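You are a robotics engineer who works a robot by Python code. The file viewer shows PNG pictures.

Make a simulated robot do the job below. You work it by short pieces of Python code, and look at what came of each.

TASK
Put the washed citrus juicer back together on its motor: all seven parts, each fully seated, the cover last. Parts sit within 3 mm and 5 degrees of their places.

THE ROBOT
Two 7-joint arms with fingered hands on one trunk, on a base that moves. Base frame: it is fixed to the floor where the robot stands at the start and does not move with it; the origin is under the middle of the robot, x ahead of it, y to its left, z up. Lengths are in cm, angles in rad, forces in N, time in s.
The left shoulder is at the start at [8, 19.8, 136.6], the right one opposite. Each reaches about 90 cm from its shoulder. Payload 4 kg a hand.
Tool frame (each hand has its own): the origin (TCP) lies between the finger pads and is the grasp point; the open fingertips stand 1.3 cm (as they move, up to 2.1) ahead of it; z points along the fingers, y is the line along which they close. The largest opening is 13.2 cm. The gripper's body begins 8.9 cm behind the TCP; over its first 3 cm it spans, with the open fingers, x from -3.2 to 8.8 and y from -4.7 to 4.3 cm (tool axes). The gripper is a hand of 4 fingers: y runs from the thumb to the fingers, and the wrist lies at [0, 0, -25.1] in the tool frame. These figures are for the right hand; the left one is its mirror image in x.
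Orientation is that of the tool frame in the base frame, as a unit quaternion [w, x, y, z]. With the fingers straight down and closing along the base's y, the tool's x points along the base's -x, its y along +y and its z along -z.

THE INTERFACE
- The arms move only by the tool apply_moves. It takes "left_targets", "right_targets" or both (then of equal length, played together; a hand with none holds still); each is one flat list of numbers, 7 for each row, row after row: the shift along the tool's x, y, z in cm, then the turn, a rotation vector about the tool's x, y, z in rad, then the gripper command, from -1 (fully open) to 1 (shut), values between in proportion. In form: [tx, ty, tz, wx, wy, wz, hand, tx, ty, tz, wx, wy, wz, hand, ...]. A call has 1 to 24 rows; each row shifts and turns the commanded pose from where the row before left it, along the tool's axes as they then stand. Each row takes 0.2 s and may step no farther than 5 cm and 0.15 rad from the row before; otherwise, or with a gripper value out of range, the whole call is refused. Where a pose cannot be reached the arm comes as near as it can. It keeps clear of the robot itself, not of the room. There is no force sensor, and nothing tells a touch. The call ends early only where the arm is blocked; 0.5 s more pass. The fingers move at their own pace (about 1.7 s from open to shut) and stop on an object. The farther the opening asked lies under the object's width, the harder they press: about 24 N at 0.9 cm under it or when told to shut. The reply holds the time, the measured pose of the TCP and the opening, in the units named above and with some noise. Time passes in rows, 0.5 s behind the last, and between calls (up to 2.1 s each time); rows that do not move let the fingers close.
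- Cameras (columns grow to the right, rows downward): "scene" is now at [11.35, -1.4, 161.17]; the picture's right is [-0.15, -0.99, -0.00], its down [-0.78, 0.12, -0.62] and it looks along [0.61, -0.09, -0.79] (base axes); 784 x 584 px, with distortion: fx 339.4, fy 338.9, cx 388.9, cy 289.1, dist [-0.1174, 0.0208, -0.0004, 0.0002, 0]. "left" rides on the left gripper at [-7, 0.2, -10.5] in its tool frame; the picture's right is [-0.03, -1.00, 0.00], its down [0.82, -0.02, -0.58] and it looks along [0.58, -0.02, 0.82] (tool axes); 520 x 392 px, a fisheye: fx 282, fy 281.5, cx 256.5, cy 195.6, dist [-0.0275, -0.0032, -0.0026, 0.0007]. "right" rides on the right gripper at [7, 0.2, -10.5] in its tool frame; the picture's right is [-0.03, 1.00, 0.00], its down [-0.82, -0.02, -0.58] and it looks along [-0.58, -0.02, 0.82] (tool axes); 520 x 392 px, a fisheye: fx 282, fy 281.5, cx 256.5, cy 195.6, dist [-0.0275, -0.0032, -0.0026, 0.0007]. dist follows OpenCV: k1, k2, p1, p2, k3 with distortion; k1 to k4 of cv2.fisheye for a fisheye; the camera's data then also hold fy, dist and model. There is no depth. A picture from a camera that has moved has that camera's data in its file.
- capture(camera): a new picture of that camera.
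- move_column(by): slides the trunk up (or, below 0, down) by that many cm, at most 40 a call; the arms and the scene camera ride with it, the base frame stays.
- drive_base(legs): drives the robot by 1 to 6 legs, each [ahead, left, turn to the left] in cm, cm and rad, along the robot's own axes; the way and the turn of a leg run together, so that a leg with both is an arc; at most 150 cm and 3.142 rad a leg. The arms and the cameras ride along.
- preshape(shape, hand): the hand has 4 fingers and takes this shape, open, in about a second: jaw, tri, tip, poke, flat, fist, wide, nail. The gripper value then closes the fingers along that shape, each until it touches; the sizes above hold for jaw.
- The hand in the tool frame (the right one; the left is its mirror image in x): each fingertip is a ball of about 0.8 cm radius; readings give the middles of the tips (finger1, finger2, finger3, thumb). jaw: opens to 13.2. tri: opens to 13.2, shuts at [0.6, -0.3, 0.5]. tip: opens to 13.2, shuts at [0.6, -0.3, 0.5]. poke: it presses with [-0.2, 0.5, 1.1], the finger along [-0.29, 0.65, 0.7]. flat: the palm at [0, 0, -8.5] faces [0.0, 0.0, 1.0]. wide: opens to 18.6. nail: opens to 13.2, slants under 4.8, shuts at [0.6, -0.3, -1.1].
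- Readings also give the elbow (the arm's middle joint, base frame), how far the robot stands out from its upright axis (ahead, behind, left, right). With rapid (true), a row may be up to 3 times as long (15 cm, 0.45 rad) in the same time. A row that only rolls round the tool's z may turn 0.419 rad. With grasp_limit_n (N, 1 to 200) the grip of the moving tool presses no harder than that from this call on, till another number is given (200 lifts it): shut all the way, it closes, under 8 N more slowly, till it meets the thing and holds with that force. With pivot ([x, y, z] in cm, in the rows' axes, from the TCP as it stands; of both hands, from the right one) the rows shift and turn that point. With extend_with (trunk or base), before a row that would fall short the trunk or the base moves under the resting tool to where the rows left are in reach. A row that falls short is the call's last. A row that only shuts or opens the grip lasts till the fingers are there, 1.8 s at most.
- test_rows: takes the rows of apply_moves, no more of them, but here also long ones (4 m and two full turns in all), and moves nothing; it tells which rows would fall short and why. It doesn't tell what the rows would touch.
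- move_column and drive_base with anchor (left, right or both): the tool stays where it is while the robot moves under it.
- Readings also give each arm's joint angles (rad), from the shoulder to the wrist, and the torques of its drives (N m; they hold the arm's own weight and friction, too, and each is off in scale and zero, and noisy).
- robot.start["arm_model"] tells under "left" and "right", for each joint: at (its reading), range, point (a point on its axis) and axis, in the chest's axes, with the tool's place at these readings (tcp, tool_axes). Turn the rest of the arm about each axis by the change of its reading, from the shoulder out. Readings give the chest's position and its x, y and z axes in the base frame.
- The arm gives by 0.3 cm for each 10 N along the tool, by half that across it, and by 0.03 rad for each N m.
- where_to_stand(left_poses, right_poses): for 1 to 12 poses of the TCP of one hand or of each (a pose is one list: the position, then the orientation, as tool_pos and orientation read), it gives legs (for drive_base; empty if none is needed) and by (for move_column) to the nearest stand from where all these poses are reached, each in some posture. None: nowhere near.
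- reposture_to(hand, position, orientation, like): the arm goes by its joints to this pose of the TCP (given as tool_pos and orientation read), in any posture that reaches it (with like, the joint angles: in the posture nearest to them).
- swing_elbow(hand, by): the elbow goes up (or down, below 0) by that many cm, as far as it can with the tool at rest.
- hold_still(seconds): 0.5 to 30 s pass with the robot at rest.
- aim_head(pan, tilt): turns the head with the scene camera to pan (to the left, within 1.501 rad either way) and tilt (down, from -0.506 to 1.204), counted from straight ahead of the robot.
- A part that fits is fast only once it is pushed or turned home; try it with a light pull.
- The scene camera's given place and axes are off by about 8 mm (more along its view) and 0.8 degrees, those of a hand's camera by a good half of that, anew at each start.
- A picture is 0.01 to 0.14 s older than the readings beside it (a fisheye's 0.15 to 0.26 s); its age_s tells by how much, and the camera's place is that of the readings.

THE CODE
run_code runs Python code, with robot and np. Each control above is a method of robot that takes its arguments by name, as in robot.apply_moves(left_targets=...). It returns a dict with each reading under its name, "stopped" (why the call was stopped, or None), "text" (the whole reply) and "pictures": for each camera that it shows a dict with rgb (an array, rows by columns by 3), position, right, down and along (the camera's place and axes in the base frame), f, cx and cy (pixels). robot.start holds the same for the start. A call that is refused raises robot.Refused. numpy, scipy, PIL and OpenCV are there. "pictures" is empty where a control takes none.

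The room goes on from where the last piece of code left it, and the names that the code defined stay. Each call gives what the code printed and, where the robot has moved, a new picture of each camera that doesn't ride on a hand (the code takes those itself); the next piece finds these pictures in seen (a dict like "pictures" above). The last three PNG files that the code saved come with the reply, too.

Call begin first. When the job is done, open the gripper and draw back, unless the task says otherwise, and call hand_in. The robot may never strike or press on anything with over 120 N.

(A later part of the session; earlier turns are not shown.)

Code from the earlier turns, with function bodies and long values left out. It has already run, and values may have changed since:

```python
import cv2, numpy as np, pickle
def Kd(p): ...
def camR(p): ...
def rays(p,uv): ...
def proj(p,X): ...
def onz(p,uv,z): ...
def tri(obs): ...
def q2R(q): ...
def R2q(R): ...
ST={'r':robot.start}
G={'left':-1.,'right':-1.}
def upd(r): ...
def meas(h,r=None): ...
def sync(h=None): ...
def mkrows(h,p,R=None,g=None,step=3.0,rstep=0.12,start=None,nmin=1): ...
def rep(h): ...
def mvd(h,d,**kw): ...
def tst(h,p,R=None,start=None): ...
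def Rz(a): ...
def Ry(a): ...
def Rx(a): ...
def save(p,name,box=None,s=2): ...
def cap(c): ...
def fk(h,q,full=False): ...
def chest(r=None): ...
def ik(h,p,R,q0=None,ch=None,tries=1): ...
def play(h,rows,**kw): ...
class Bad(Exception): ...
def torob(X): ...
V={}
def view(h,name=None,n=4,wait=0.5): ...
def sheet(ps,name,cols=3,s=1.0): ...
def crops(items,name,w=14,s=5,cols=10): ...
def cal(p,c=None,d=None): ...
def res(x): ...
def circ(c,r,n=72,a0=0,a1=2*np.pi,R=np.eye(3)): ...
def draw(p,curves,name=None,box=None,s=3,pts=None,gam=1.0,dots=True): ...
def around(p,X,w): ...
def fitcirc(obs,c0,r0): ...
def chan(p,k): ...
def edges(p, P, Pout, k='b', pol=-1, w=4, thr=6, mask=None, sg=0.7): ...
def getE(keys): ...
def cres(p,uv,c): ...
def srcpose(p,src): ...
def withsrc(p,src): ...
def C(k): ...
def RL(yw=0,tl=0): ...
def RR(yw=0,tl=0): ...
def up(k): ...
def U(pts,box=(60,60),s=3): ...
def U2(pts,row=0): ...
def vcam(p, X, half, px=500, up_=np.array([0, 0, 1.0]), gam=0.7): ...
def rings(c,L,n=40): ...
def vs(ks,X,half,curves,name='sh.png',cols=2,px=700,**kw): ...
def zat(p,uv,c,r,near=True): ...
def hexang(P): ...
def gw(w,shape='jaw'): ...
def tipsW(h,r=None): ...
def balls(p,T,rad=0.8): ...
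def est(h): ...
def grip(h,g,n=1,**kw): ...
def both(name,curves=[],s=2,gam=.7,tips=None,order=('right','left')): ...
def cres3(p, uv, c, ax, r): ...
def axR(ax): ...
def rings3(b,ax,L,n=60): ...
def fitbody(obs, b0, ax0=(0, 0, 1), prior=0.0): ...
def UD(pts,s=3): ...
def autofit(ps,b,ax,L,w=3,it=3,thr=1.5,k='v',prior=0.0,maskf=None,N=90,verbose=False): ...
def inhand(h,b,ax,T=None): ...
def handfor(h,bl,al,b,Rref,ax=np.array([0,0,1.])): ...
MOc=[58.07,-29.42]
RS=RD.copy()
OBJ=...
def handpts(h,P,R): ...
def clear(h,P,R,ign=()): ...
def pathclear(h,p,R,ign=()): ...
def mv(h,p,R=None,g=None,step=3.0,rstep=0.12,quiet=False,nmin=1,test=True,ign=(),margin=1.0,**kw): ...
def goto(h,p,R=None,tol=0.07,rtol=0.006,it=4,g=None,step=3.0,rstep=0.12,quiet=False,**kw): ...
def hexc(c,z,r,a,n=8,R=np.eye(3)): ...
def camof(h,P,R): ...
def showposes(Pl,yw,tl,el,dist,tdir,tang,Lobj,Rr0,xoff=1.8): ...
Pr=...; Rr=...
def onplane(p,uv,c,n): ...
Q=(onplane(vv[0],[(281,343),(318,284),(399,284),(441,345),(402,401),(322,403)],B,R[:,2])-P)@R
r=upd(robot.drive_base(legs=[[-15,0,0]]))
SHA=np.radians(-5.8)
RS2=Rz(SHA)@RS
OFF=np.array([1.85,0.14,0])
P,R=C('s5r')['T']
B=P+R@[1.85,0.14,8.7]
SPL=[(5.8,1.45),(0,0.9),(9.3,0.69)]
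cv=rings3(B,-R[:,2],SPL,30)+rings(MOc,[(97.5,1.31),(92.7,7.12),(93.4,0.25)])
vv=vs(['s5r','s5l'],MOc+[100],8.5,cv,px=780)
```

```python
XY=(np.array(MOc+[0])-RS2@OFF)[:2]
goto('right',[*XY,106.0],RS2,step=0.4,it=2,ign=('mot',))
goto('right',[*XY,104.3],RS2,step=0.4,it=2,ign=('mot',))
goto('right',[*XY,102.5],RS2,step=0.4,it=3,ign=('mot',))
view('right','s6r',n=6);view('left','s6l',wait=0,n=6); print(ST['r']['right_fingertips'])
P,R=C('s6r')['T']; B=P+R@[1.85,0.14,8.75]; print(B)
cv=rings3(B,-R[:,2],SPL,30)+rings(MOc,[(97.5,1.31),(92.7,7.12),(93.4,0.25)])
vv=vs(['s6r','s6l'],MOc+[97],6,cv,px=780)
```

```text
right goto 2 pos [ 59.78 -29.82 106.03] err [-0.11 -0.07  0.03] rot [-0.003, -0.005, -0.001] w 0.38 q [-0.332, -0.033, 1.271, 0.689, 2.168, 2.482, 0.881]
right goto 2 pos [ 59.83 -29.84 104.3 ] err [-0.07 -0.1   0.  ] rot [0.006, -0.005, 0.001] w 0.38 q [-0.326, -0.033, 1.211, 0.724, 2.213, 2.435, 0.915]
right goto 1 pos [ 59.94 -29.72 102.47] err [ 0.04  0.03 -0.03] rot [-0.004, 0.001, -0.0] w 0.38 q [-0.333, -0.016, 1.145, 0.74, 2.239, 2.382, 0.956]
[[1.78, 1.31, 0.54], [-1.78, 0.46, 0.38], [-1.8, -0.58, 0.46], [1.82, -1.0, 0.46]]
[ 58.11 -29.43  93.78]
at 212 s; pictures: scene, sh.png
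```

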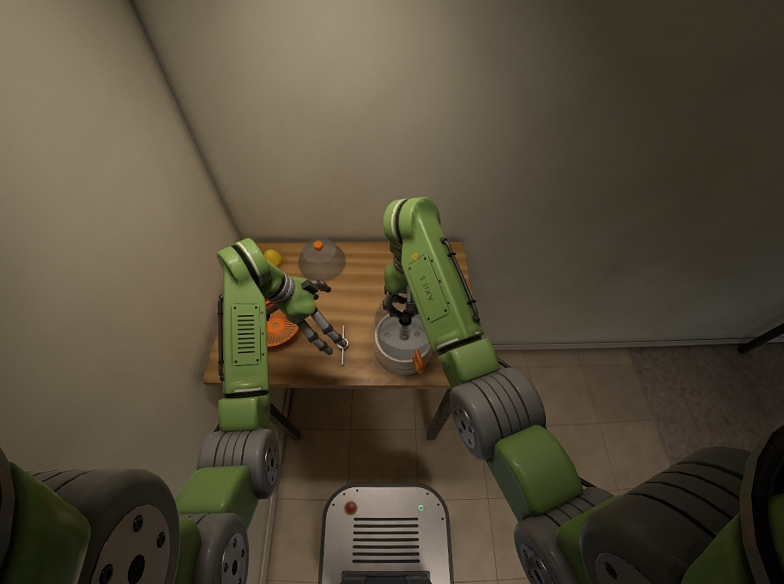

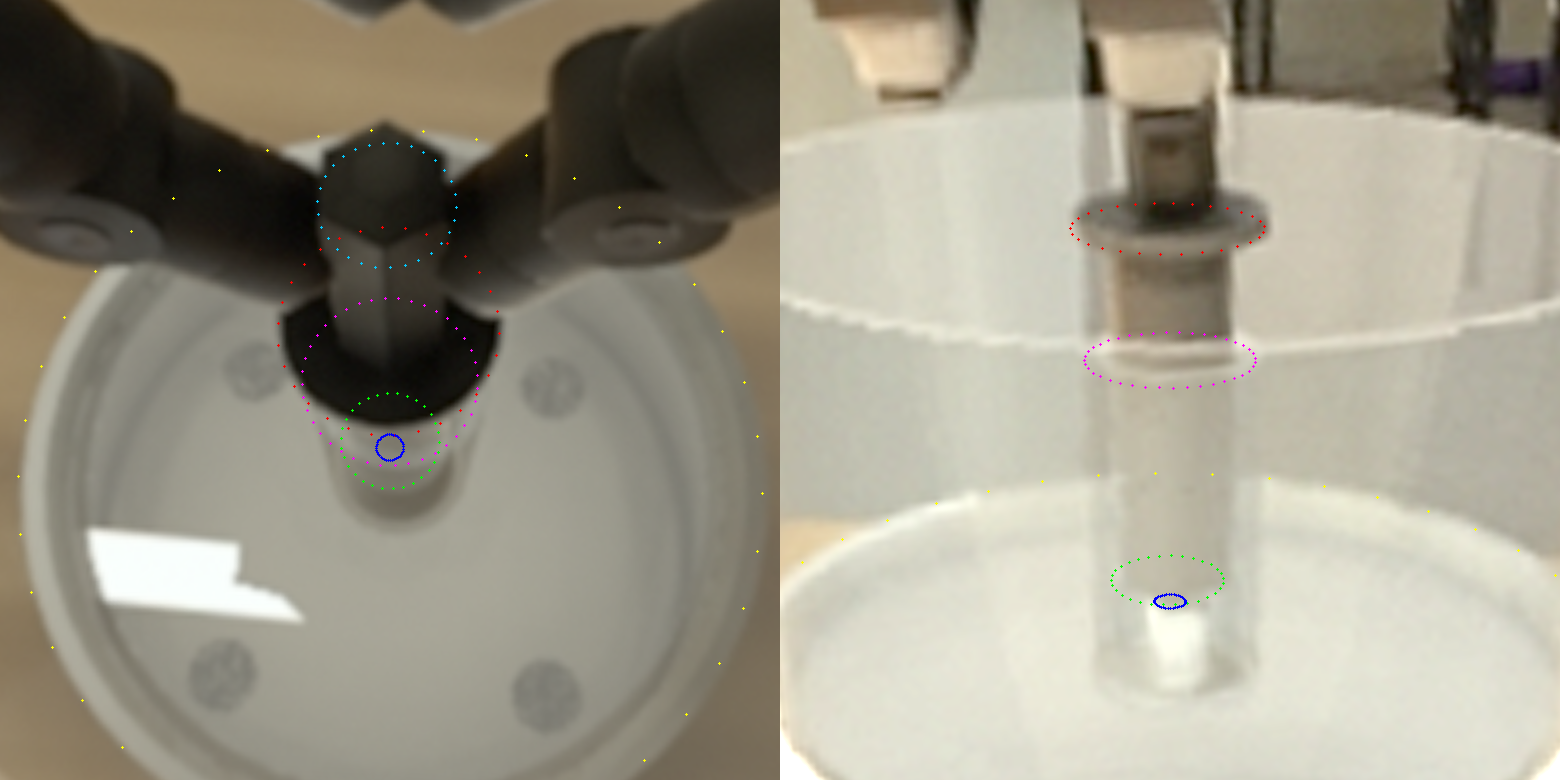

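```python
mvd('right',[0,0,-1.0],step=0.15,ign=('mot',))
view('right','s7r',n=6);view('left','s7l',wait=0,n=6); print(ST['r']['right_fingertips'],ST['r']['right_joint torques'])
P,R=C('s7r')['T']; B=P+R@[1.85,0.14,8.7]; print(B)
SPL=[(5.85,1.45),(0,0.9),(9.4,0.69)]
cv=rings3(B,-R[:,2],SPL,30)+rings(MOc,[(97.5,1.31),(92.7,7.12),(93.4,0.25)])
vv=vs(['s7r','s7l'],MOc+[97],6,cv,px=780)
def diffim(a,b,box=(170,110,350,260),name='sh2.png'):
    A,B_=[V[k]['rgb'][box[1]:box[3],box[0]:box[2]] for k in (a,b)]
    d=(np.abs(A.astype(int)-B_).clip(0,25)*10).astype(np.uint8)
    sheet([np.rot90((255*(x/255.)**.55).astype(np.uint8),2).copy() for x in (A,B_,d)],name,3,2.8)
diffim('s6r','s7r')
```

```text
right t 213.8 pos [ 59.75 -29.68 101.5 ] err [-0.19  0.04  0.03] roterr [0.0, -0.001, -0.001] w 0.38 q [-0.333, -0.024, 1.121, 0.759, 2.26, 2.354, 0.976]
[[1.78, 1.31, 0.54], [-1.78, 0.46, 0.38], [-1.8, -0.58, 0.46], [1.82, -1.0, 0.46]] [-0.11, 14.62, 11.64, 5.48, -0.05, 0.08, 0.14]
[ 57.97 -29.38  92.86]
at 214 s; pictures: scene, sh.png, sh2.png
```

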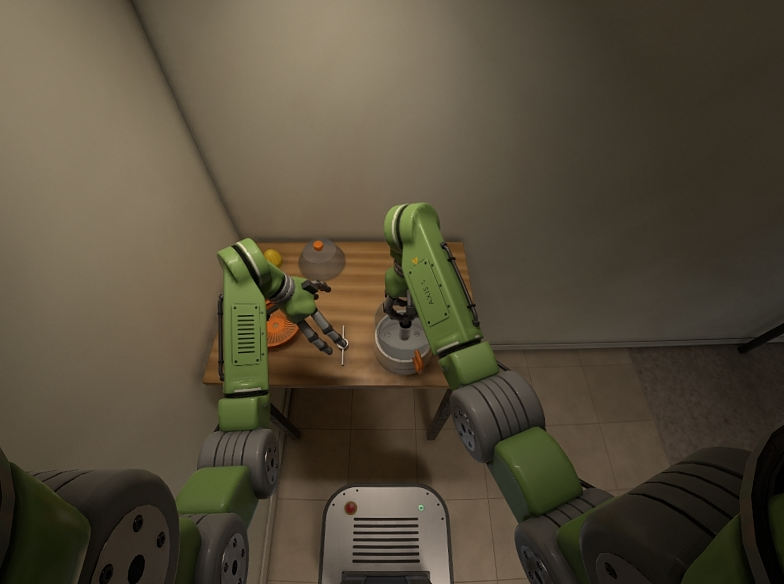

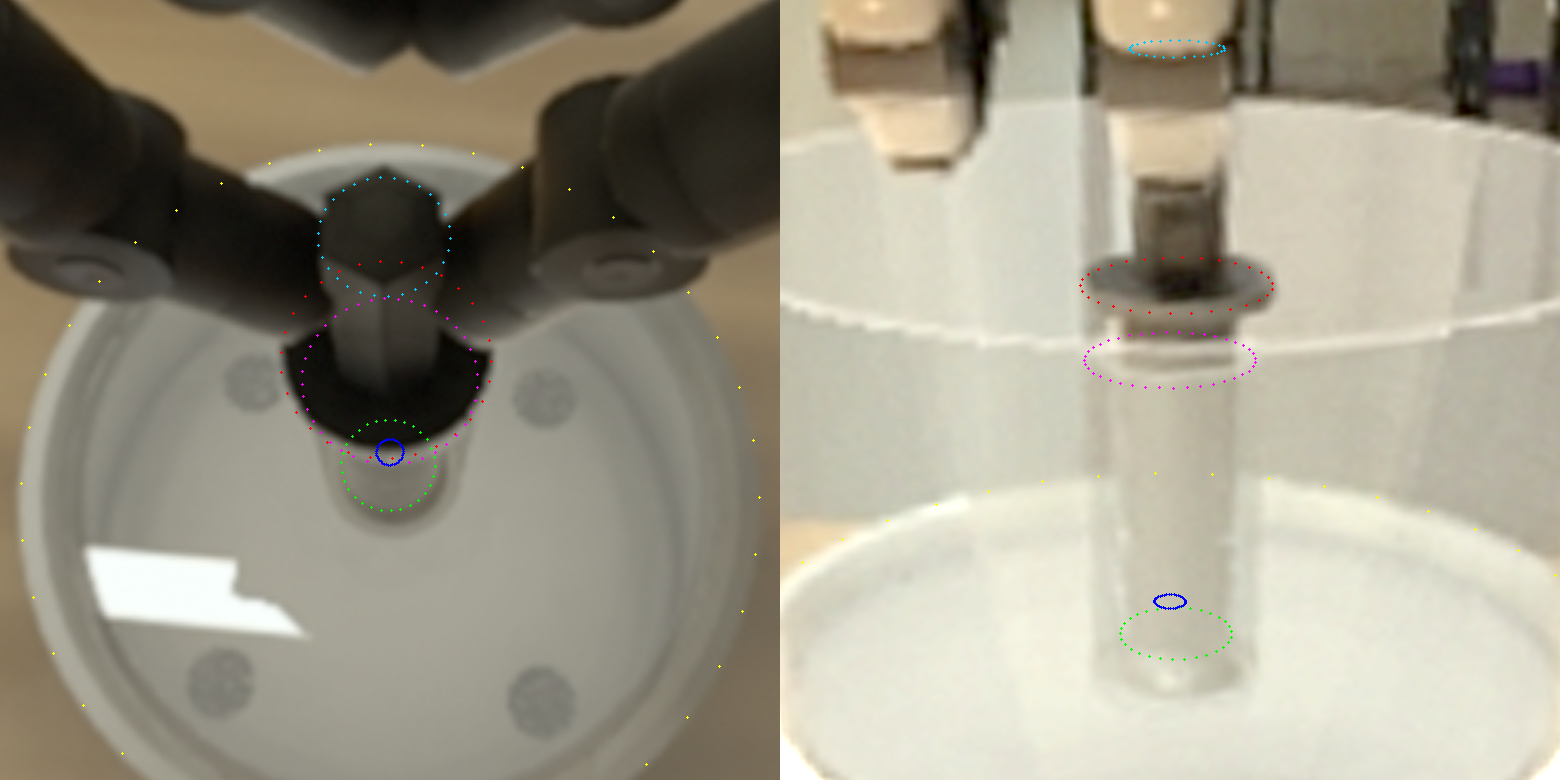

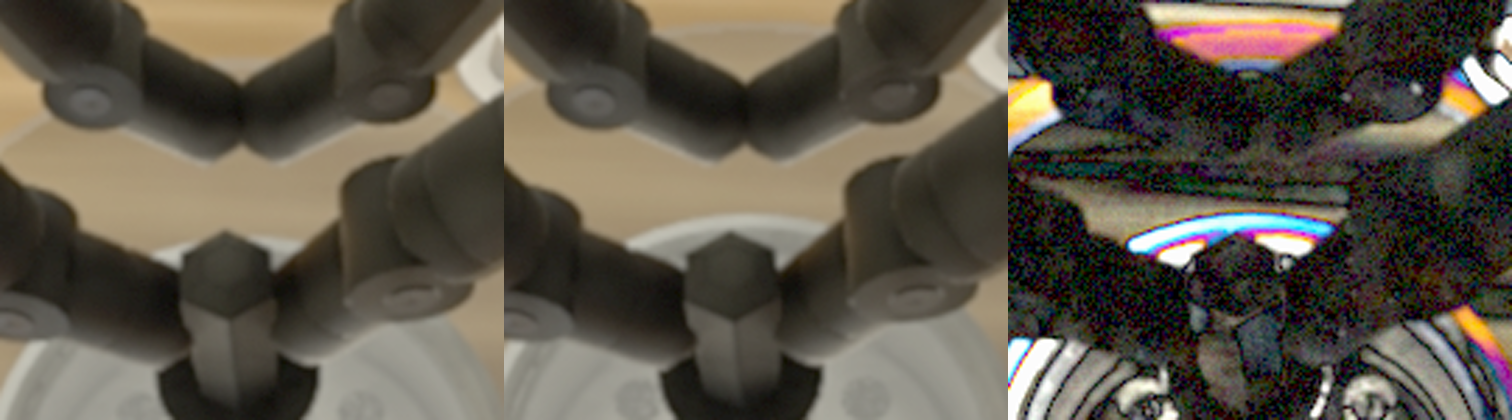

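```python
mvd('right',[0.08,0,-0.8],step=0.15,ign=('mot',))
view('right','s8r',n=6);view('left','s8l',wait=0,n=6); print(ST['r']['right_fingertips'],ST['r']['right_joint torques'])
mvd('right',[0.0,0,-0.35],step=0.1,ign=('mot',))
view('right','s9r',n=6);view('left','s9l',wait=0,n=6); print(ST['r']['right_fingertips'],ST['r']['right_joint torques'])
cv=rings3(MOc+[92.0],[0,0,1],SPL,30)+rings(MOc,[(97.5,1.31),(92.7,7.12)])
vv=vs(['s8l','s9l'],MOc+[97],6,cv,px=780)
diffim('s7r','s9r')
```

```text
right t 215.7 pos [ 59.99 -29.65 100.85] err [-0.03  0.07  0.18] roterr [0.002, -0.001, -0.001] w 0.38 q [-0.333, -0.014, 1.093, 0.764, 2.276, 2.332, 0.991]
[[1.78, 1.31, 0.54], [-1.78, 0.46, 0.38], [-1.8, -0.58, 0.46], [1.82, -1.0, 0.46]] [-0.14, 14.81, 11.53, 5.62, -0.01, 0.06, 0.16]
right t 217.3 pos [ 59.98 -29.54 100.57] err [-0.04  0.18  0.25] roterr [0.0, -0.003, -0.001] w 0.42 q [-0.333, -0.005, 1.079, 0.764, 2.283, 2.321, 0.998]
[[1.78, 1.31, 0.54], [-1.78, 0.46, 0.38], [-1.8, -0.58, 0.46], [1.82, -1.0, 0.46]] [-0.35, 12.78, 9.64, 4.51, 0.09, -0.01, 0.15]
at 218 s; pictures: scene, sh.png, sh2.png
```

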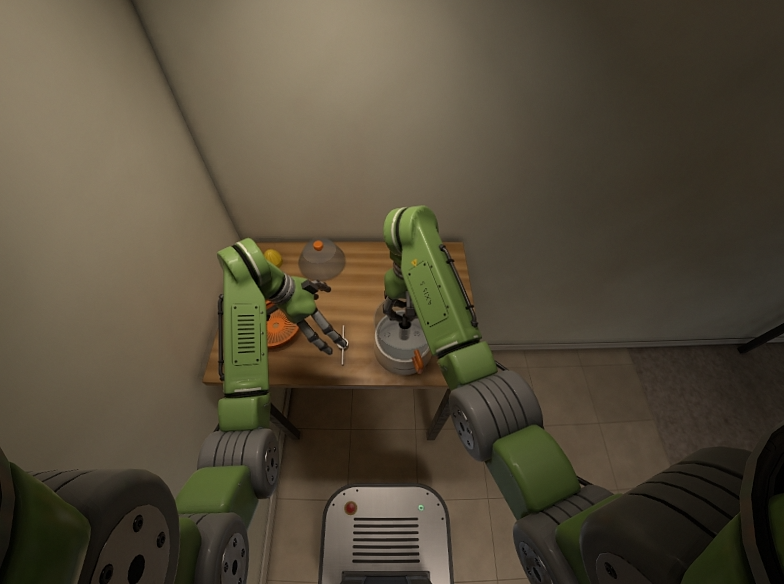

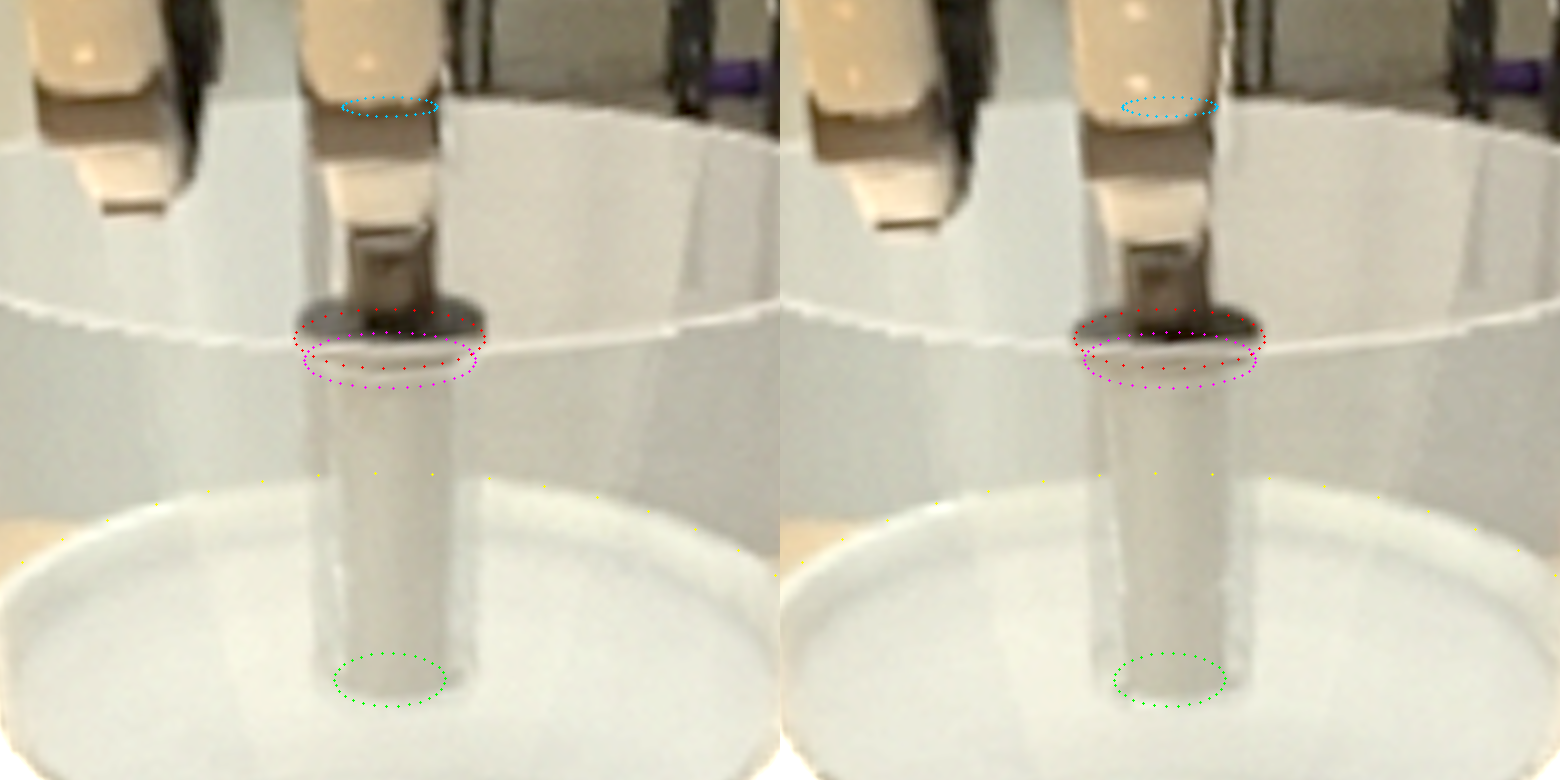

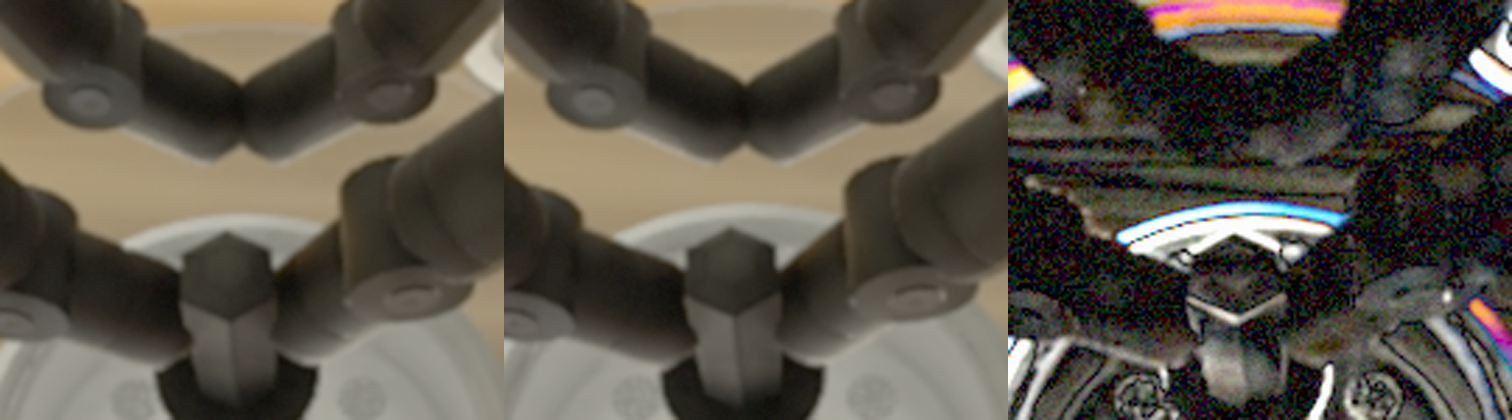

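```python
mvd('right',[-0.05,-0.1,0.1],ign=('mot',),margin=-5)
grip('right',gw(3.4),5)
mvd('right',[0,0,4.5],step=1,ign=('mot',))
mvd('right',[3.5,0,0.5],step=1)
OBJ['asp']=[MOc,0.8,101.8]
view('right','t0r',n=6);view('left','t0l',wait=0,n=6)
cv=rings(MOc,[(97.9,1.45),(100,7.25)])+[hexc(MOc,101.45,0.69,-5.8,3)]
v1=vcam(C('t0r'),MOc+[100.5],2.5,780,up_=np.array([1.,0,0]));v2=vcam(C('t0l'),MOc+[97],6,780)
sheet([draw(v1,cv,s=1),draw(v2,cv,s=1)],'sh.png',2)
```

```text
right t 218.4 pos [ 59.91 -29.72 100.61] err [-0.06  0.1   0.19] roterr [0.002, -0.001, -0.001] w 0.38 q [-0.33, -0.016, 1.087, 0.768, 2.279, 2.327, 0.991]
right w 3.4 [[1.79, 2.5, 0.5], [-1.85, 2.35, 0.47], [-1.77, -2.59, 0.45], [1.88, -2.46, 0.49]]
right t 222.0 pos [ 60.03 -29.76 105.06] err [0.06 0.06 0.14] roterr [0.0, -0.003, -0.001] w 3.41 q [-0.33, -0.019, 1.218, 0.709, 2.194, 2.445, 0.906]
right t 223.2 pos [ 63.43 -29.76 105.34] err [-0.04  0.06 -0.08] roterr [0.0, 0.001, -0.001] w 3.41 q [-0.319, 0.166, 1.105, 0.618, 2.215, 2.419, 0.916]
at 224 s; pictures: scene, sh.png
```

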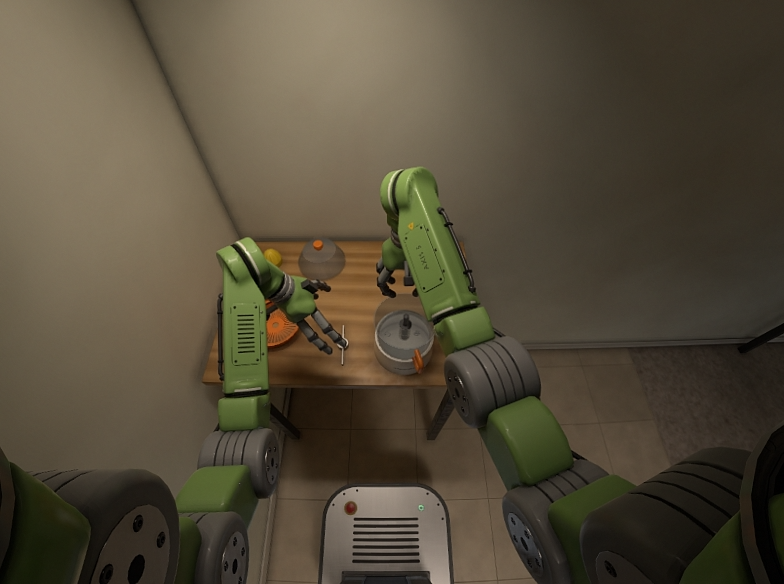

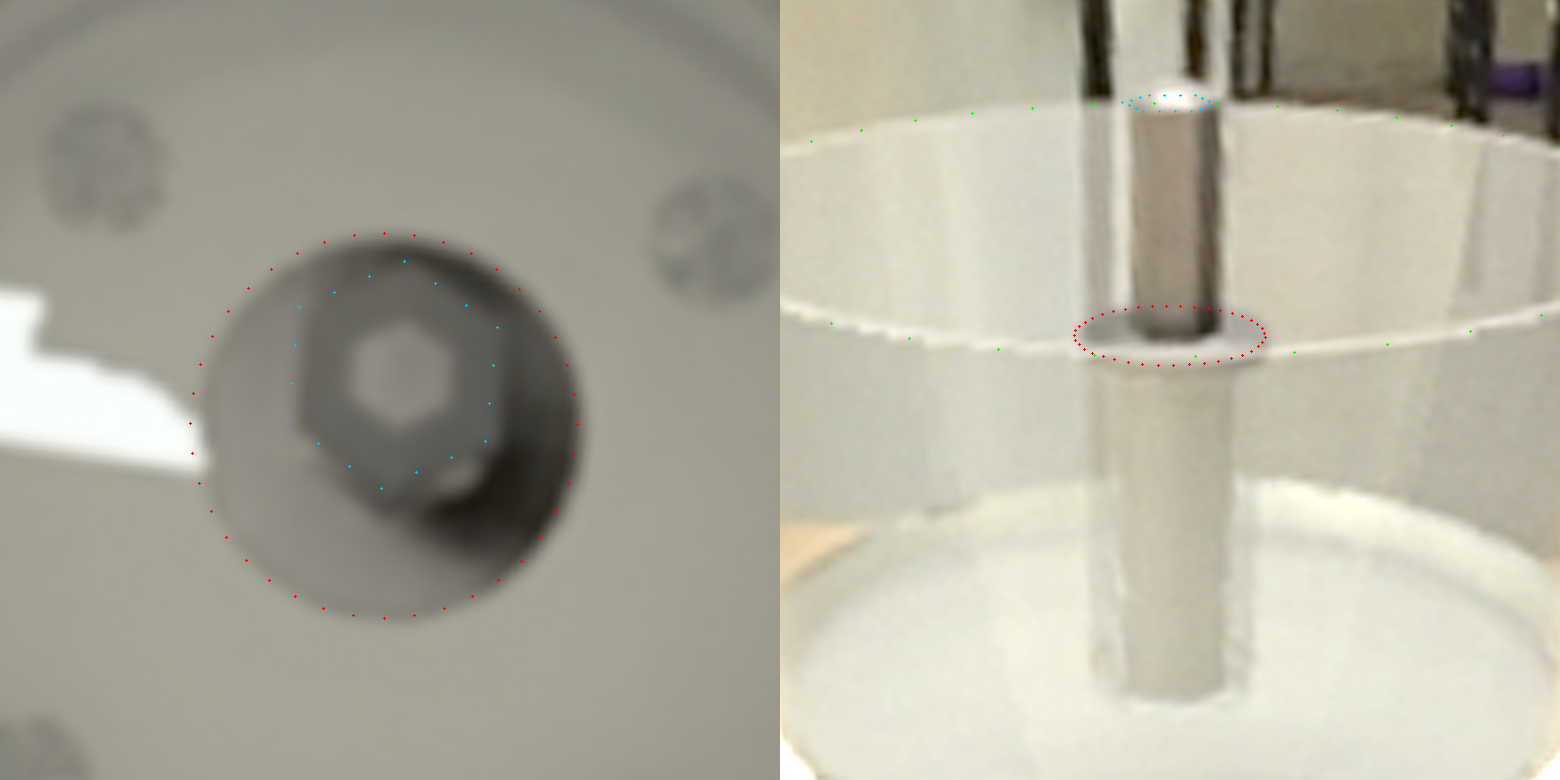

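```python
mv('right',[62,-46,106],RR(0.4,0.1),g=-1,grasp_limit_n=200)
mv('right',[55,-47,102],RR(1.2,0.4))
mv('left',[68,2,100],RL(0,0))
upd(robot.preshape(shape='wide',hand='left')); G['left']=-1
STc=[69.81,3.87]
goto('left',STc+[93],RL(0,0),it=2)
view('left','st0',n=6)
STL=[(3.02,7.62,-1,'or'),(2.25,6.47,1,'v'),(0.3,0.85,1,'or')]
b,a,e,obs=autofit([C('st0')],np.array(STc+[85.15]),np.array([0,0,1.]),STL,maskf=45,verbose=True,prior=300); print(b,a,e)
save(np.rot90(draw(C('st0'),rings3(b,a,[l[:2] for l in STL])+[balls(C('st0'),tipsW('left'))],s=3,gam=.7),2).copy(),'sh.png',s=1)
```

```text
right t 225.8 pos [ 62.07 -46.09 106.  ] err [ 0.07 -0.09  0.  ] roterr [0.005, 0.002, 0.001] w 13.17 q [0.037, -0.035, 1.271, 0.695, 2.327, 2.332, 0.286]
right t 227.8 pos [ 55.   -46.97 101.98] err [ 0.    0.03 -0.02] roterr [0.002, -0.002, 0.003] w 13.17 q [0.3, -0.389, 1.361, 0.85, 2.766, 2.218, -0.625]
left t 230.8 pos [ 68.36   1.94 100.05] err [ 0.36 -0.06  0.05] roterr [-0.004, 0.0, -0.002] w 13.19 q [0.173, 0.251, 0.545, 1.147, 2.138, 2.529, 0.389]
left goto 2 pos [69.77  3.73 92.98] err [-0.04 -0.14 -0.02] rot [0.005, 0.002, 0.007] w 18.59 q [0.204, 0.363, 0.3, 1.087, 2.372, 2.18, 0.607]
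[21, 11, 58]
[70.    3.87 84.68] [-0.  0.  1.] 0.3357891907773735
at 235 s; pictures: scene, sh.png
```

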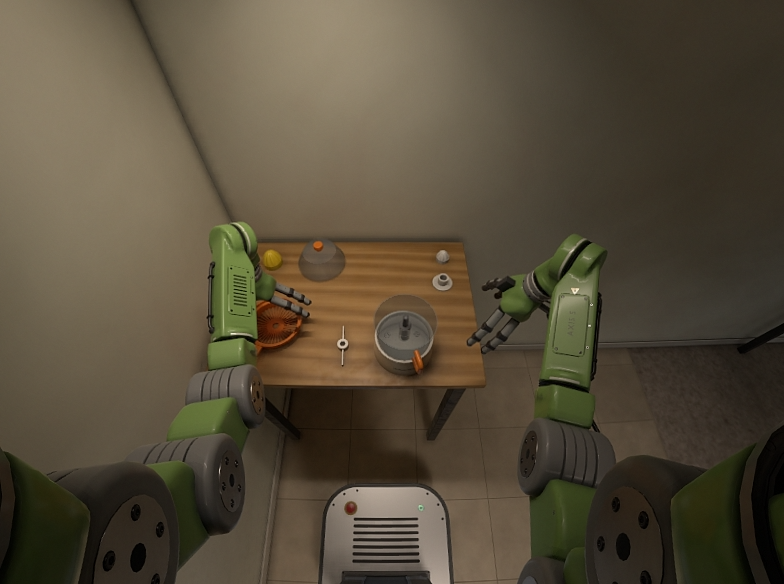

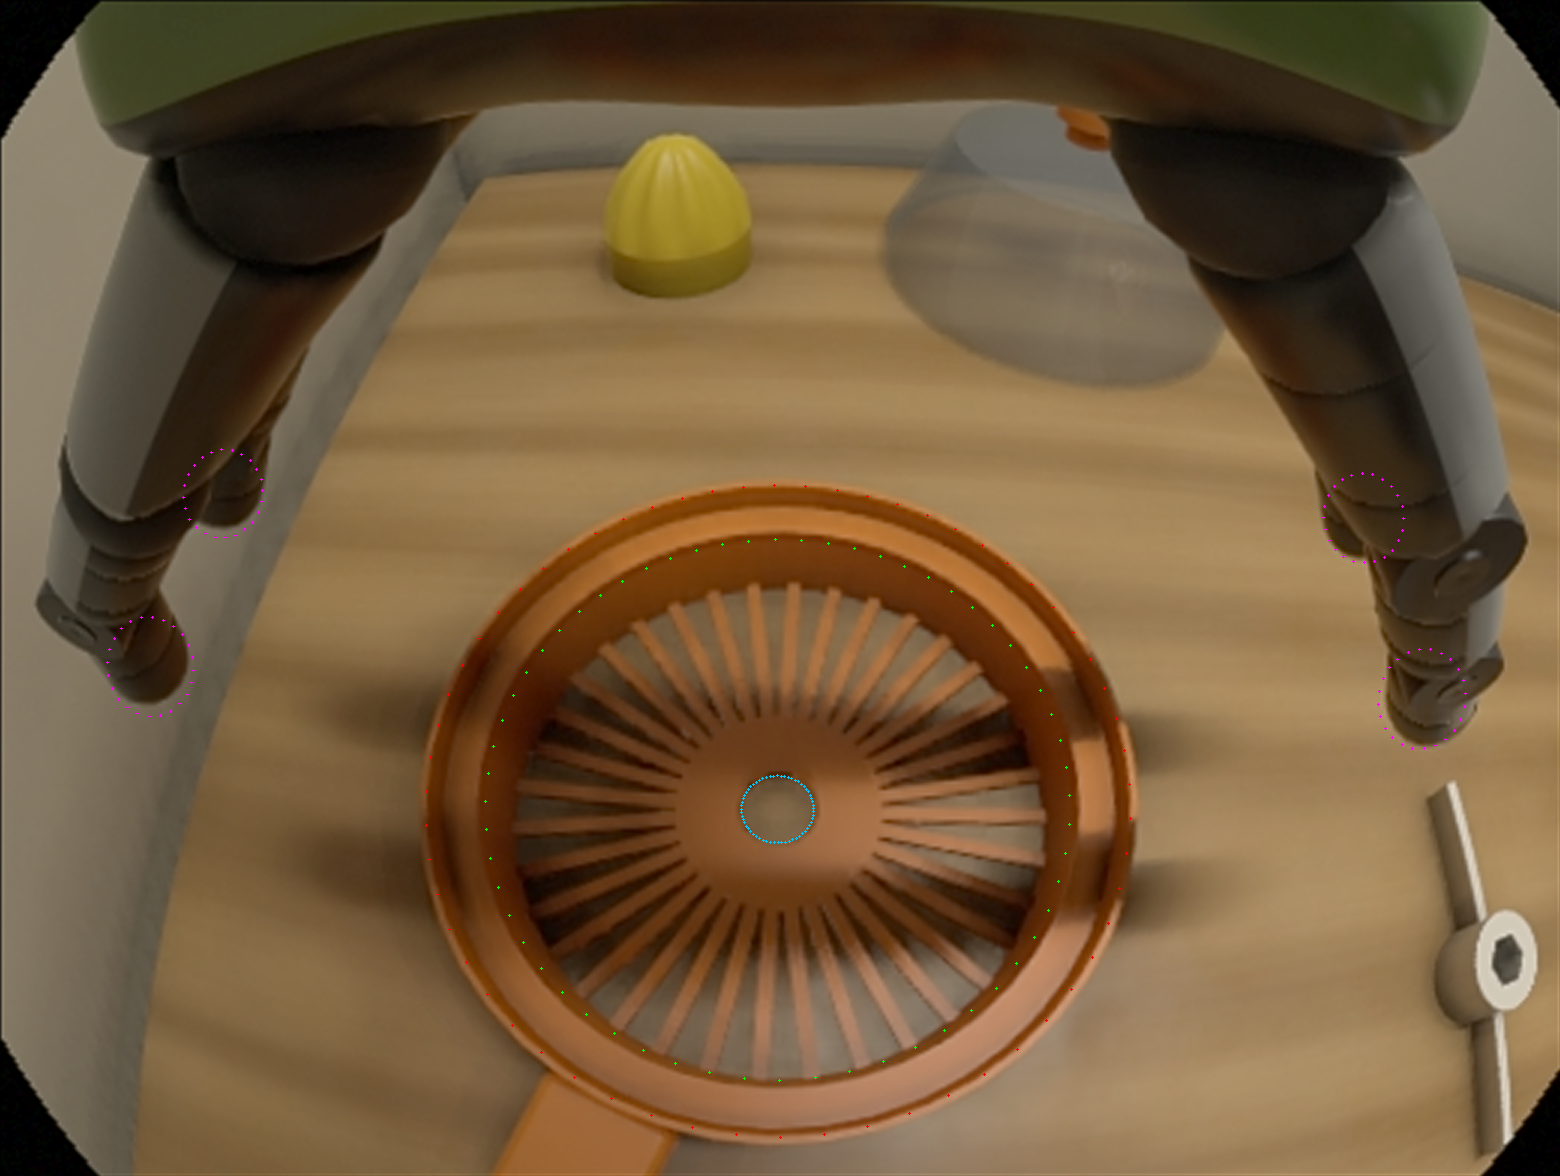

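```python
STc=[69.83,3.87]
grip('left',gw(16.8,'wide'))
goto('left',STc+[87.8],RL(0,0),step=1.2,ign=('str',),margin=0.5)
grip('left',gw(15.8,'wide'))
grip('left',1.0,grasp_limit_n=10)
view('left','st1',n=6,wait=1.0); print(ST['r']['left_gripper_width'],ST['r']['left_fingertips'])
mvd('left',[0,0,1.5],step=0.4,ign=('str',),margin=0.5)
view('left','st2',n=6,wait=1.0); print(ST['r']['left_gripper_width'],ST['r']['left_fingertips'])
sheet([np.rot90(draw(C(k),rings3(STc+[z],[0,0,1],[l[:2] for l in STL])+[balls(C(k),C(k)['T'][0]+np.array(V[k]['tips'])@C(k)['T'][1].T)],s=2,gam=.7),2).copy() for k,z in (('st1',85.15),('st2',86.65))],'sh.png',1)
```

```text
left w 16.71 [[-1.84, 8.98, -0.59], [1.78, 9.08, -0.62], [1.82, -9.05, -0.54], [-1.84, -9.04, -0.56]]
left goto 1 pos [69.81  3.83 87.84] err [-0.02 -0.04  0.04] rot [0.002, -0.002, -0.002] w 16.67 q [0.204, 0.414, 0.178, 1.009, 2.505, 1.948, 0.73]
left w 15.1 [[-1.81, 8.62, -0.24], [1.77, 8.7, -0.13], [1.81, -8.7, -0.27], [-1.81, -8.73, -0.23]]
left w 14.64 [[-1.83, 7.92, 0.18], [1.78, 7.87, 0.15], [1.86, -8.06, 0.2], [-2.01, -8.0, 0.17]]
14.57 [[-1.83, 7.92, 0.18], [1.78, 7.87, 0.15], [1.86, -8.06, 0.2], [-2.01, -8.0, 0.17]]
left t 241.7 pos [69.82  3.91 89.33] err [ 0.01  0.08 -0.01] roterr [-0.001, -0.002, 0.001] w 14.52 q [0.206, 0.398, 0.213, 1.037, 2.471, 2.009, 0.695]
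14.52 [[-1.79, 7.96, 0.25], [1.78, 7.87, 0.15], [1.86, -8.06, 0.2], [-2.01, -8.0, 0.17]]
at 243 s; pictures: scene, sh.png
```

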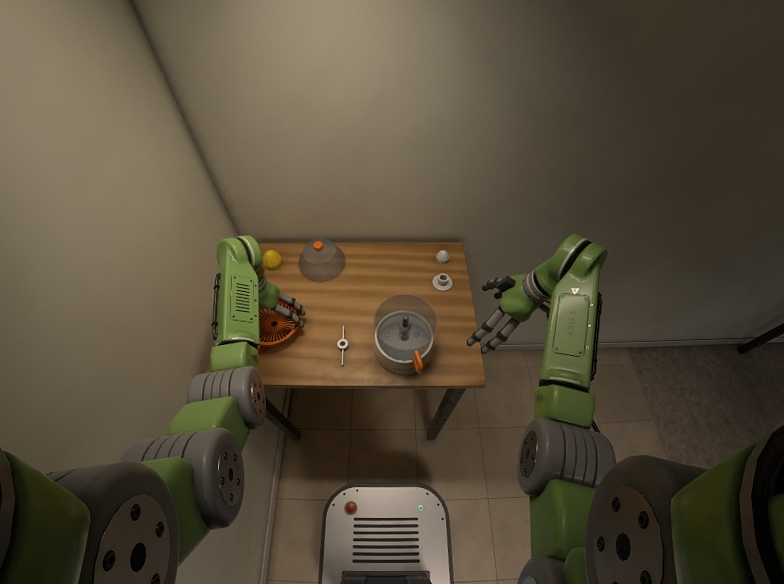

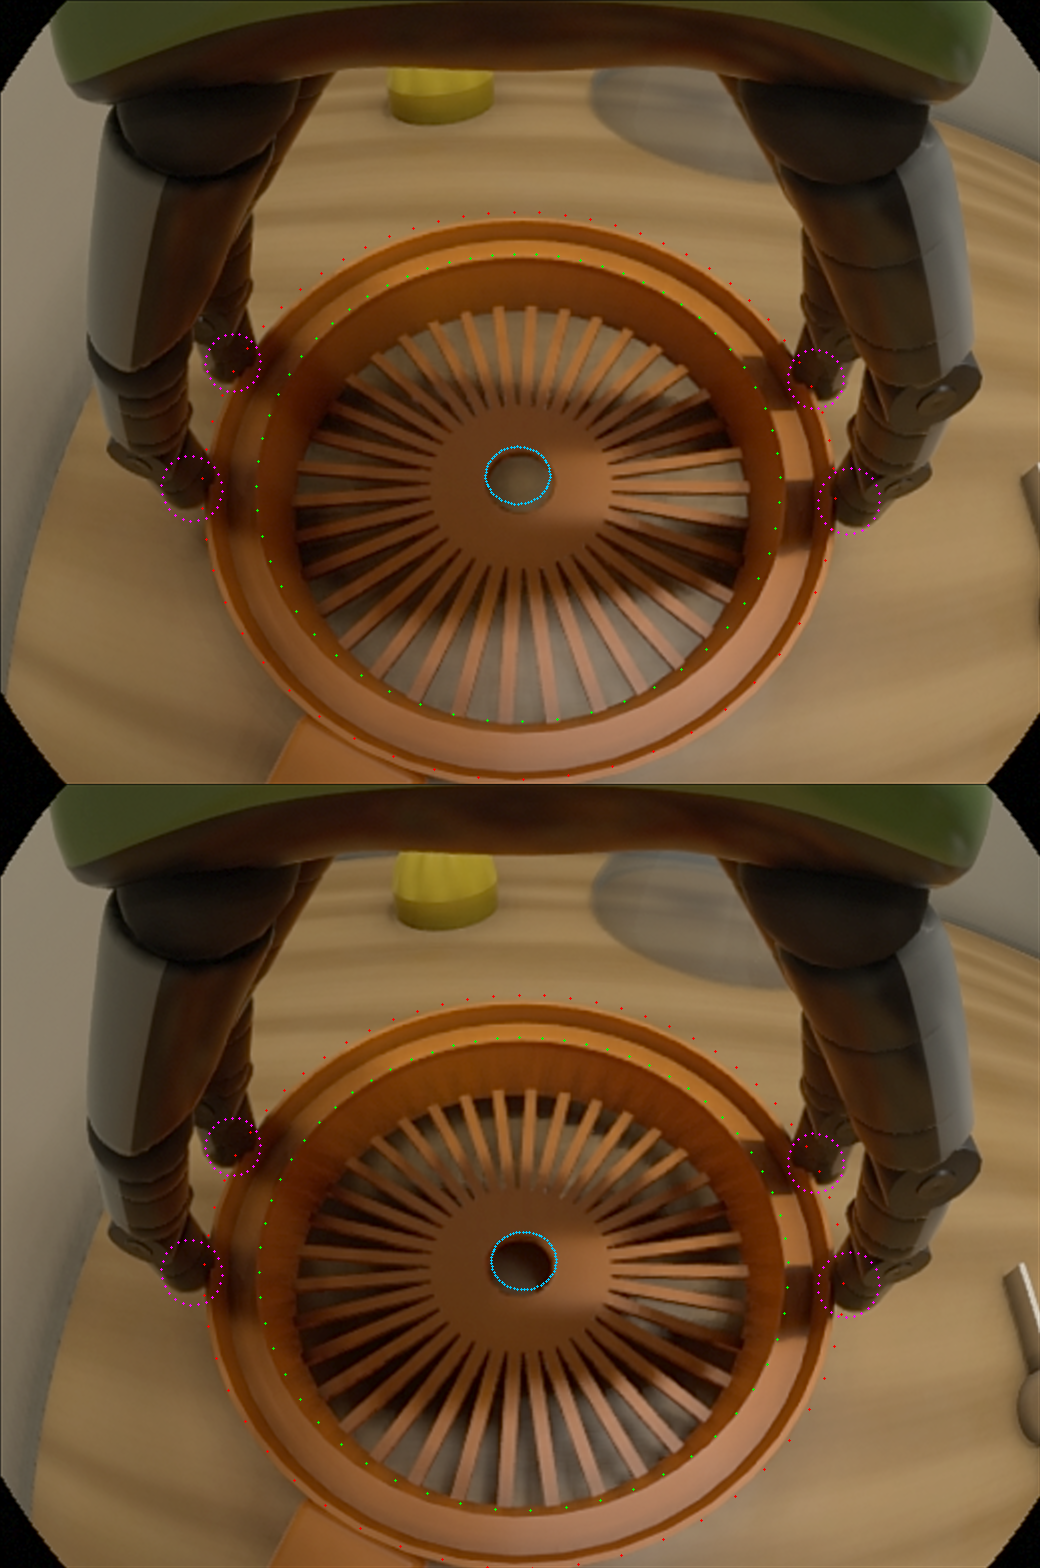

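```python
del OBJ['str']
mv('left',[68,0,105.8],RL(0,0),step=2)
goto('left',[MOc[0]+0.1,MOc[1],105.6],RL(0,0),step=2.2,it=2)
view('left','st3l',n=6); view('right','st3r',n=6,wait=0); print(ST['r']['left_gripper_width'],ST['r']['left_fingertips'])
P,R=C('st3l')['T']
bl=C('st2')['T'][1].T@(np.array([69.7,3.87,86.65])-C('st2')['T'][0])
b=P+R@bl; print(b)
SL=[(3.02,7.62),(2.25,6.47),(0.3,0.92),(0,6.4)]
cv=rings3(b,-R[:,2],SL)+[hexc(MOc,101.75,0.35,-4,3),hexc(MOc,101.45,0.69,-4,3)]
v1=vcam(C('st3l'),MOc+[102.5],4,780,up_=np.array([1.,0,0]));v2=vcam(C('st3r'),MOc+[101],10,780)
sheet([draw(v1,cv,s=1),draw(v2,cv,s=1)],'sh.png',2)
diffim('st2','st3l',box=(90,0,430,300))
```

```text
left t 245.0 pos [ 67.9    0.17 105.96] err [-0.1   0.17  0.16] roterr [-0.0, 0.0, -0.002] w 14.52 q [0.136, 0.171, 0.836, 1.023, 1.958, 2.744, 0.246]
left goto 2 pos [ 58.29 -29.5  105.58] err [ 0.12 -0.08 -0.02] rot [-0.001, 0.0, -0.002] w 14.31 q [-0.518, 0.187, 0.867, 0.939, 2.047, 2.639, 0.991]
14.37 [[-1.85, 7.95, 0.16], [1.77, 7.82, 0.29], [1.86, -8.06, 0.2], [-1.83, -8.11, 0.14]]
[ 58.15 -29.55 102.9 ]
at 251 s; pictures: scene, sh.png
```

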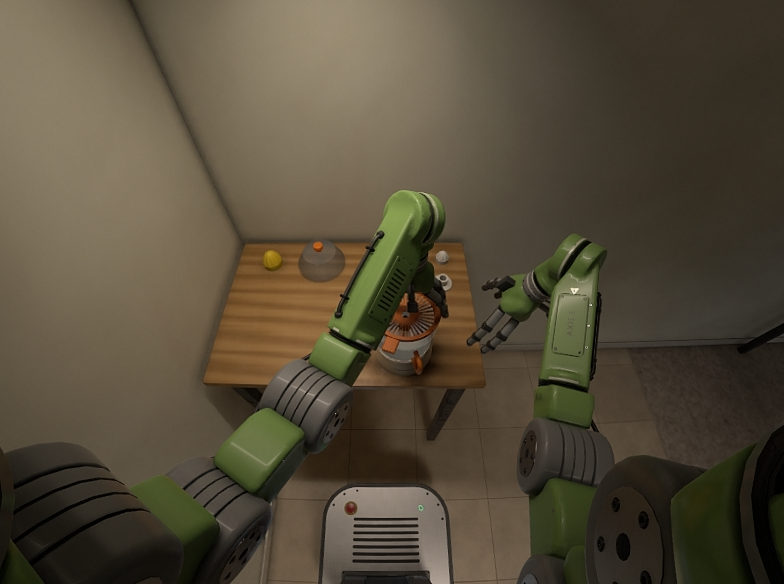

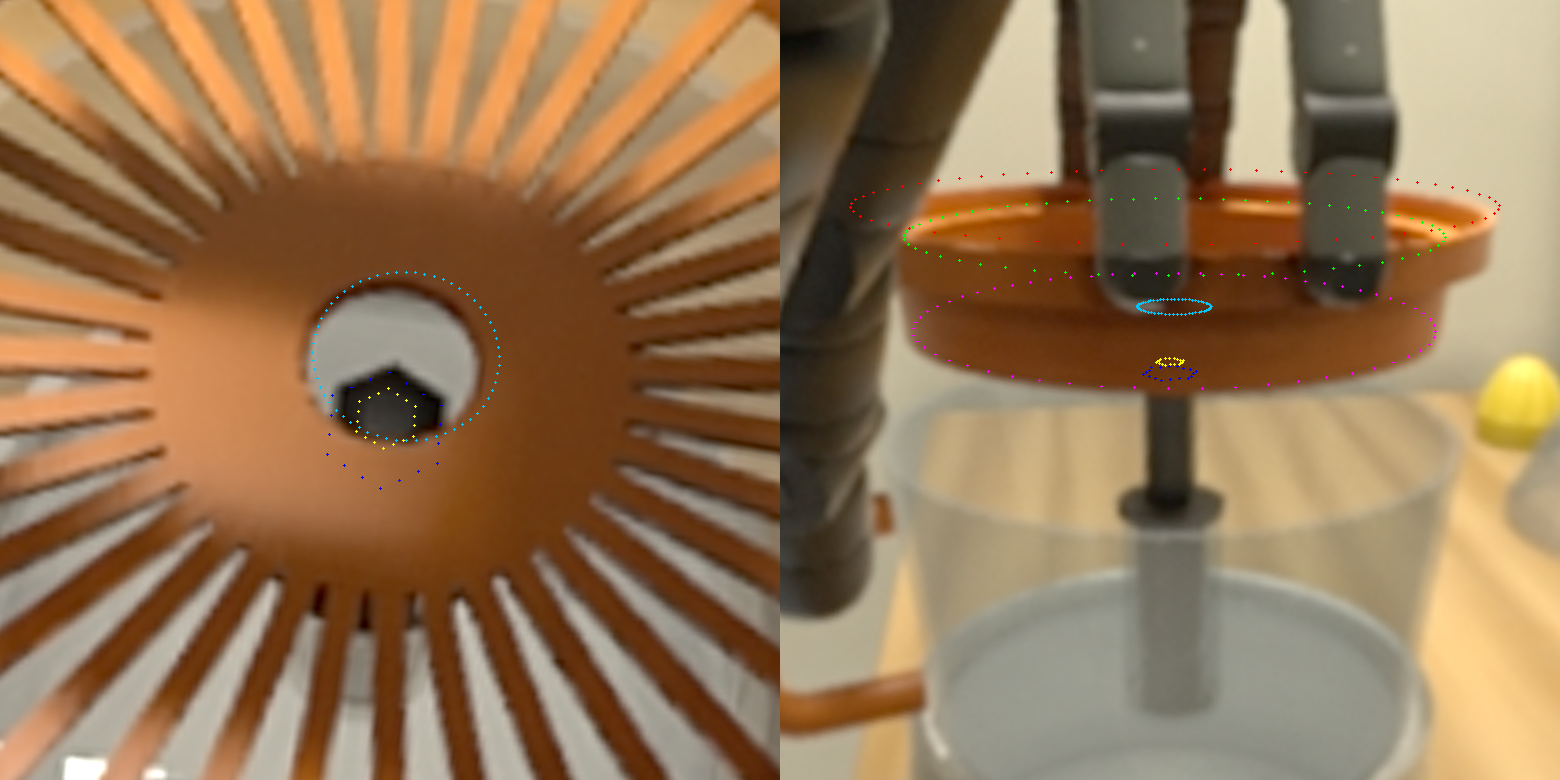

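```python
SF=[(3.02,7.62,-1,'or'),(2.25,6.47,1,'v')]
for k in ('st1','st2','st3l'):
    P,R=C(k)['T']; b,a,e,obs=autofit([C(k)],P+R@bl,-R[:,2],SF,maskf=30,verbose=True,w=4,N=180); print(k,inhand('left',b,a,(P,R)),e,b)
b,a,e=fitbody(obs+[(v2,[(715,218),(390,258),(390,180),(160,250)],3.02,7.62),(v2,[(390,393),(662,340),(132,340)],0,6.4),(v1,[(394,283),(303,365),(486,365),(394,448)],0.3,0.92)],b);print(b,np.round(a,3).tolist(),e)
save(np.rot90(draw(C('st3l'),rings3(b,a,SL),s=2.5,gam=.7,pts=np.vstack([o[1] for o in obs])),2).copy(),'sh.png',s=1)
diffim('st2','st3l',box=(150,100,330,300))
```

```text
[73, 81]
st1 (array([-0.1 , -0.04,  3.14]), array([-0.04, -0.  , -1.  ])) 0.8969737565564005 [69.65  3.83 84.81]
[73, 101]
st2 (array([-0.17, -0.06,  2.85]), array([ 0.01, -0.01, -1.  ])) 0.8201385806173898 [69.7   4.   86.49]
[93, 129]
st3l (array([-0.11, -0.17,  2.93]), array([ 0.03, -0.03, -1.  ])) 1.3075399555502574 [ 58.23 -29.32 102.66]
[ 58.21 -29.36 102.59] [0.019, 0.01, 1.0] 1.4686432415123951
at 251 s; pictures: sh.png, sh2.png
```

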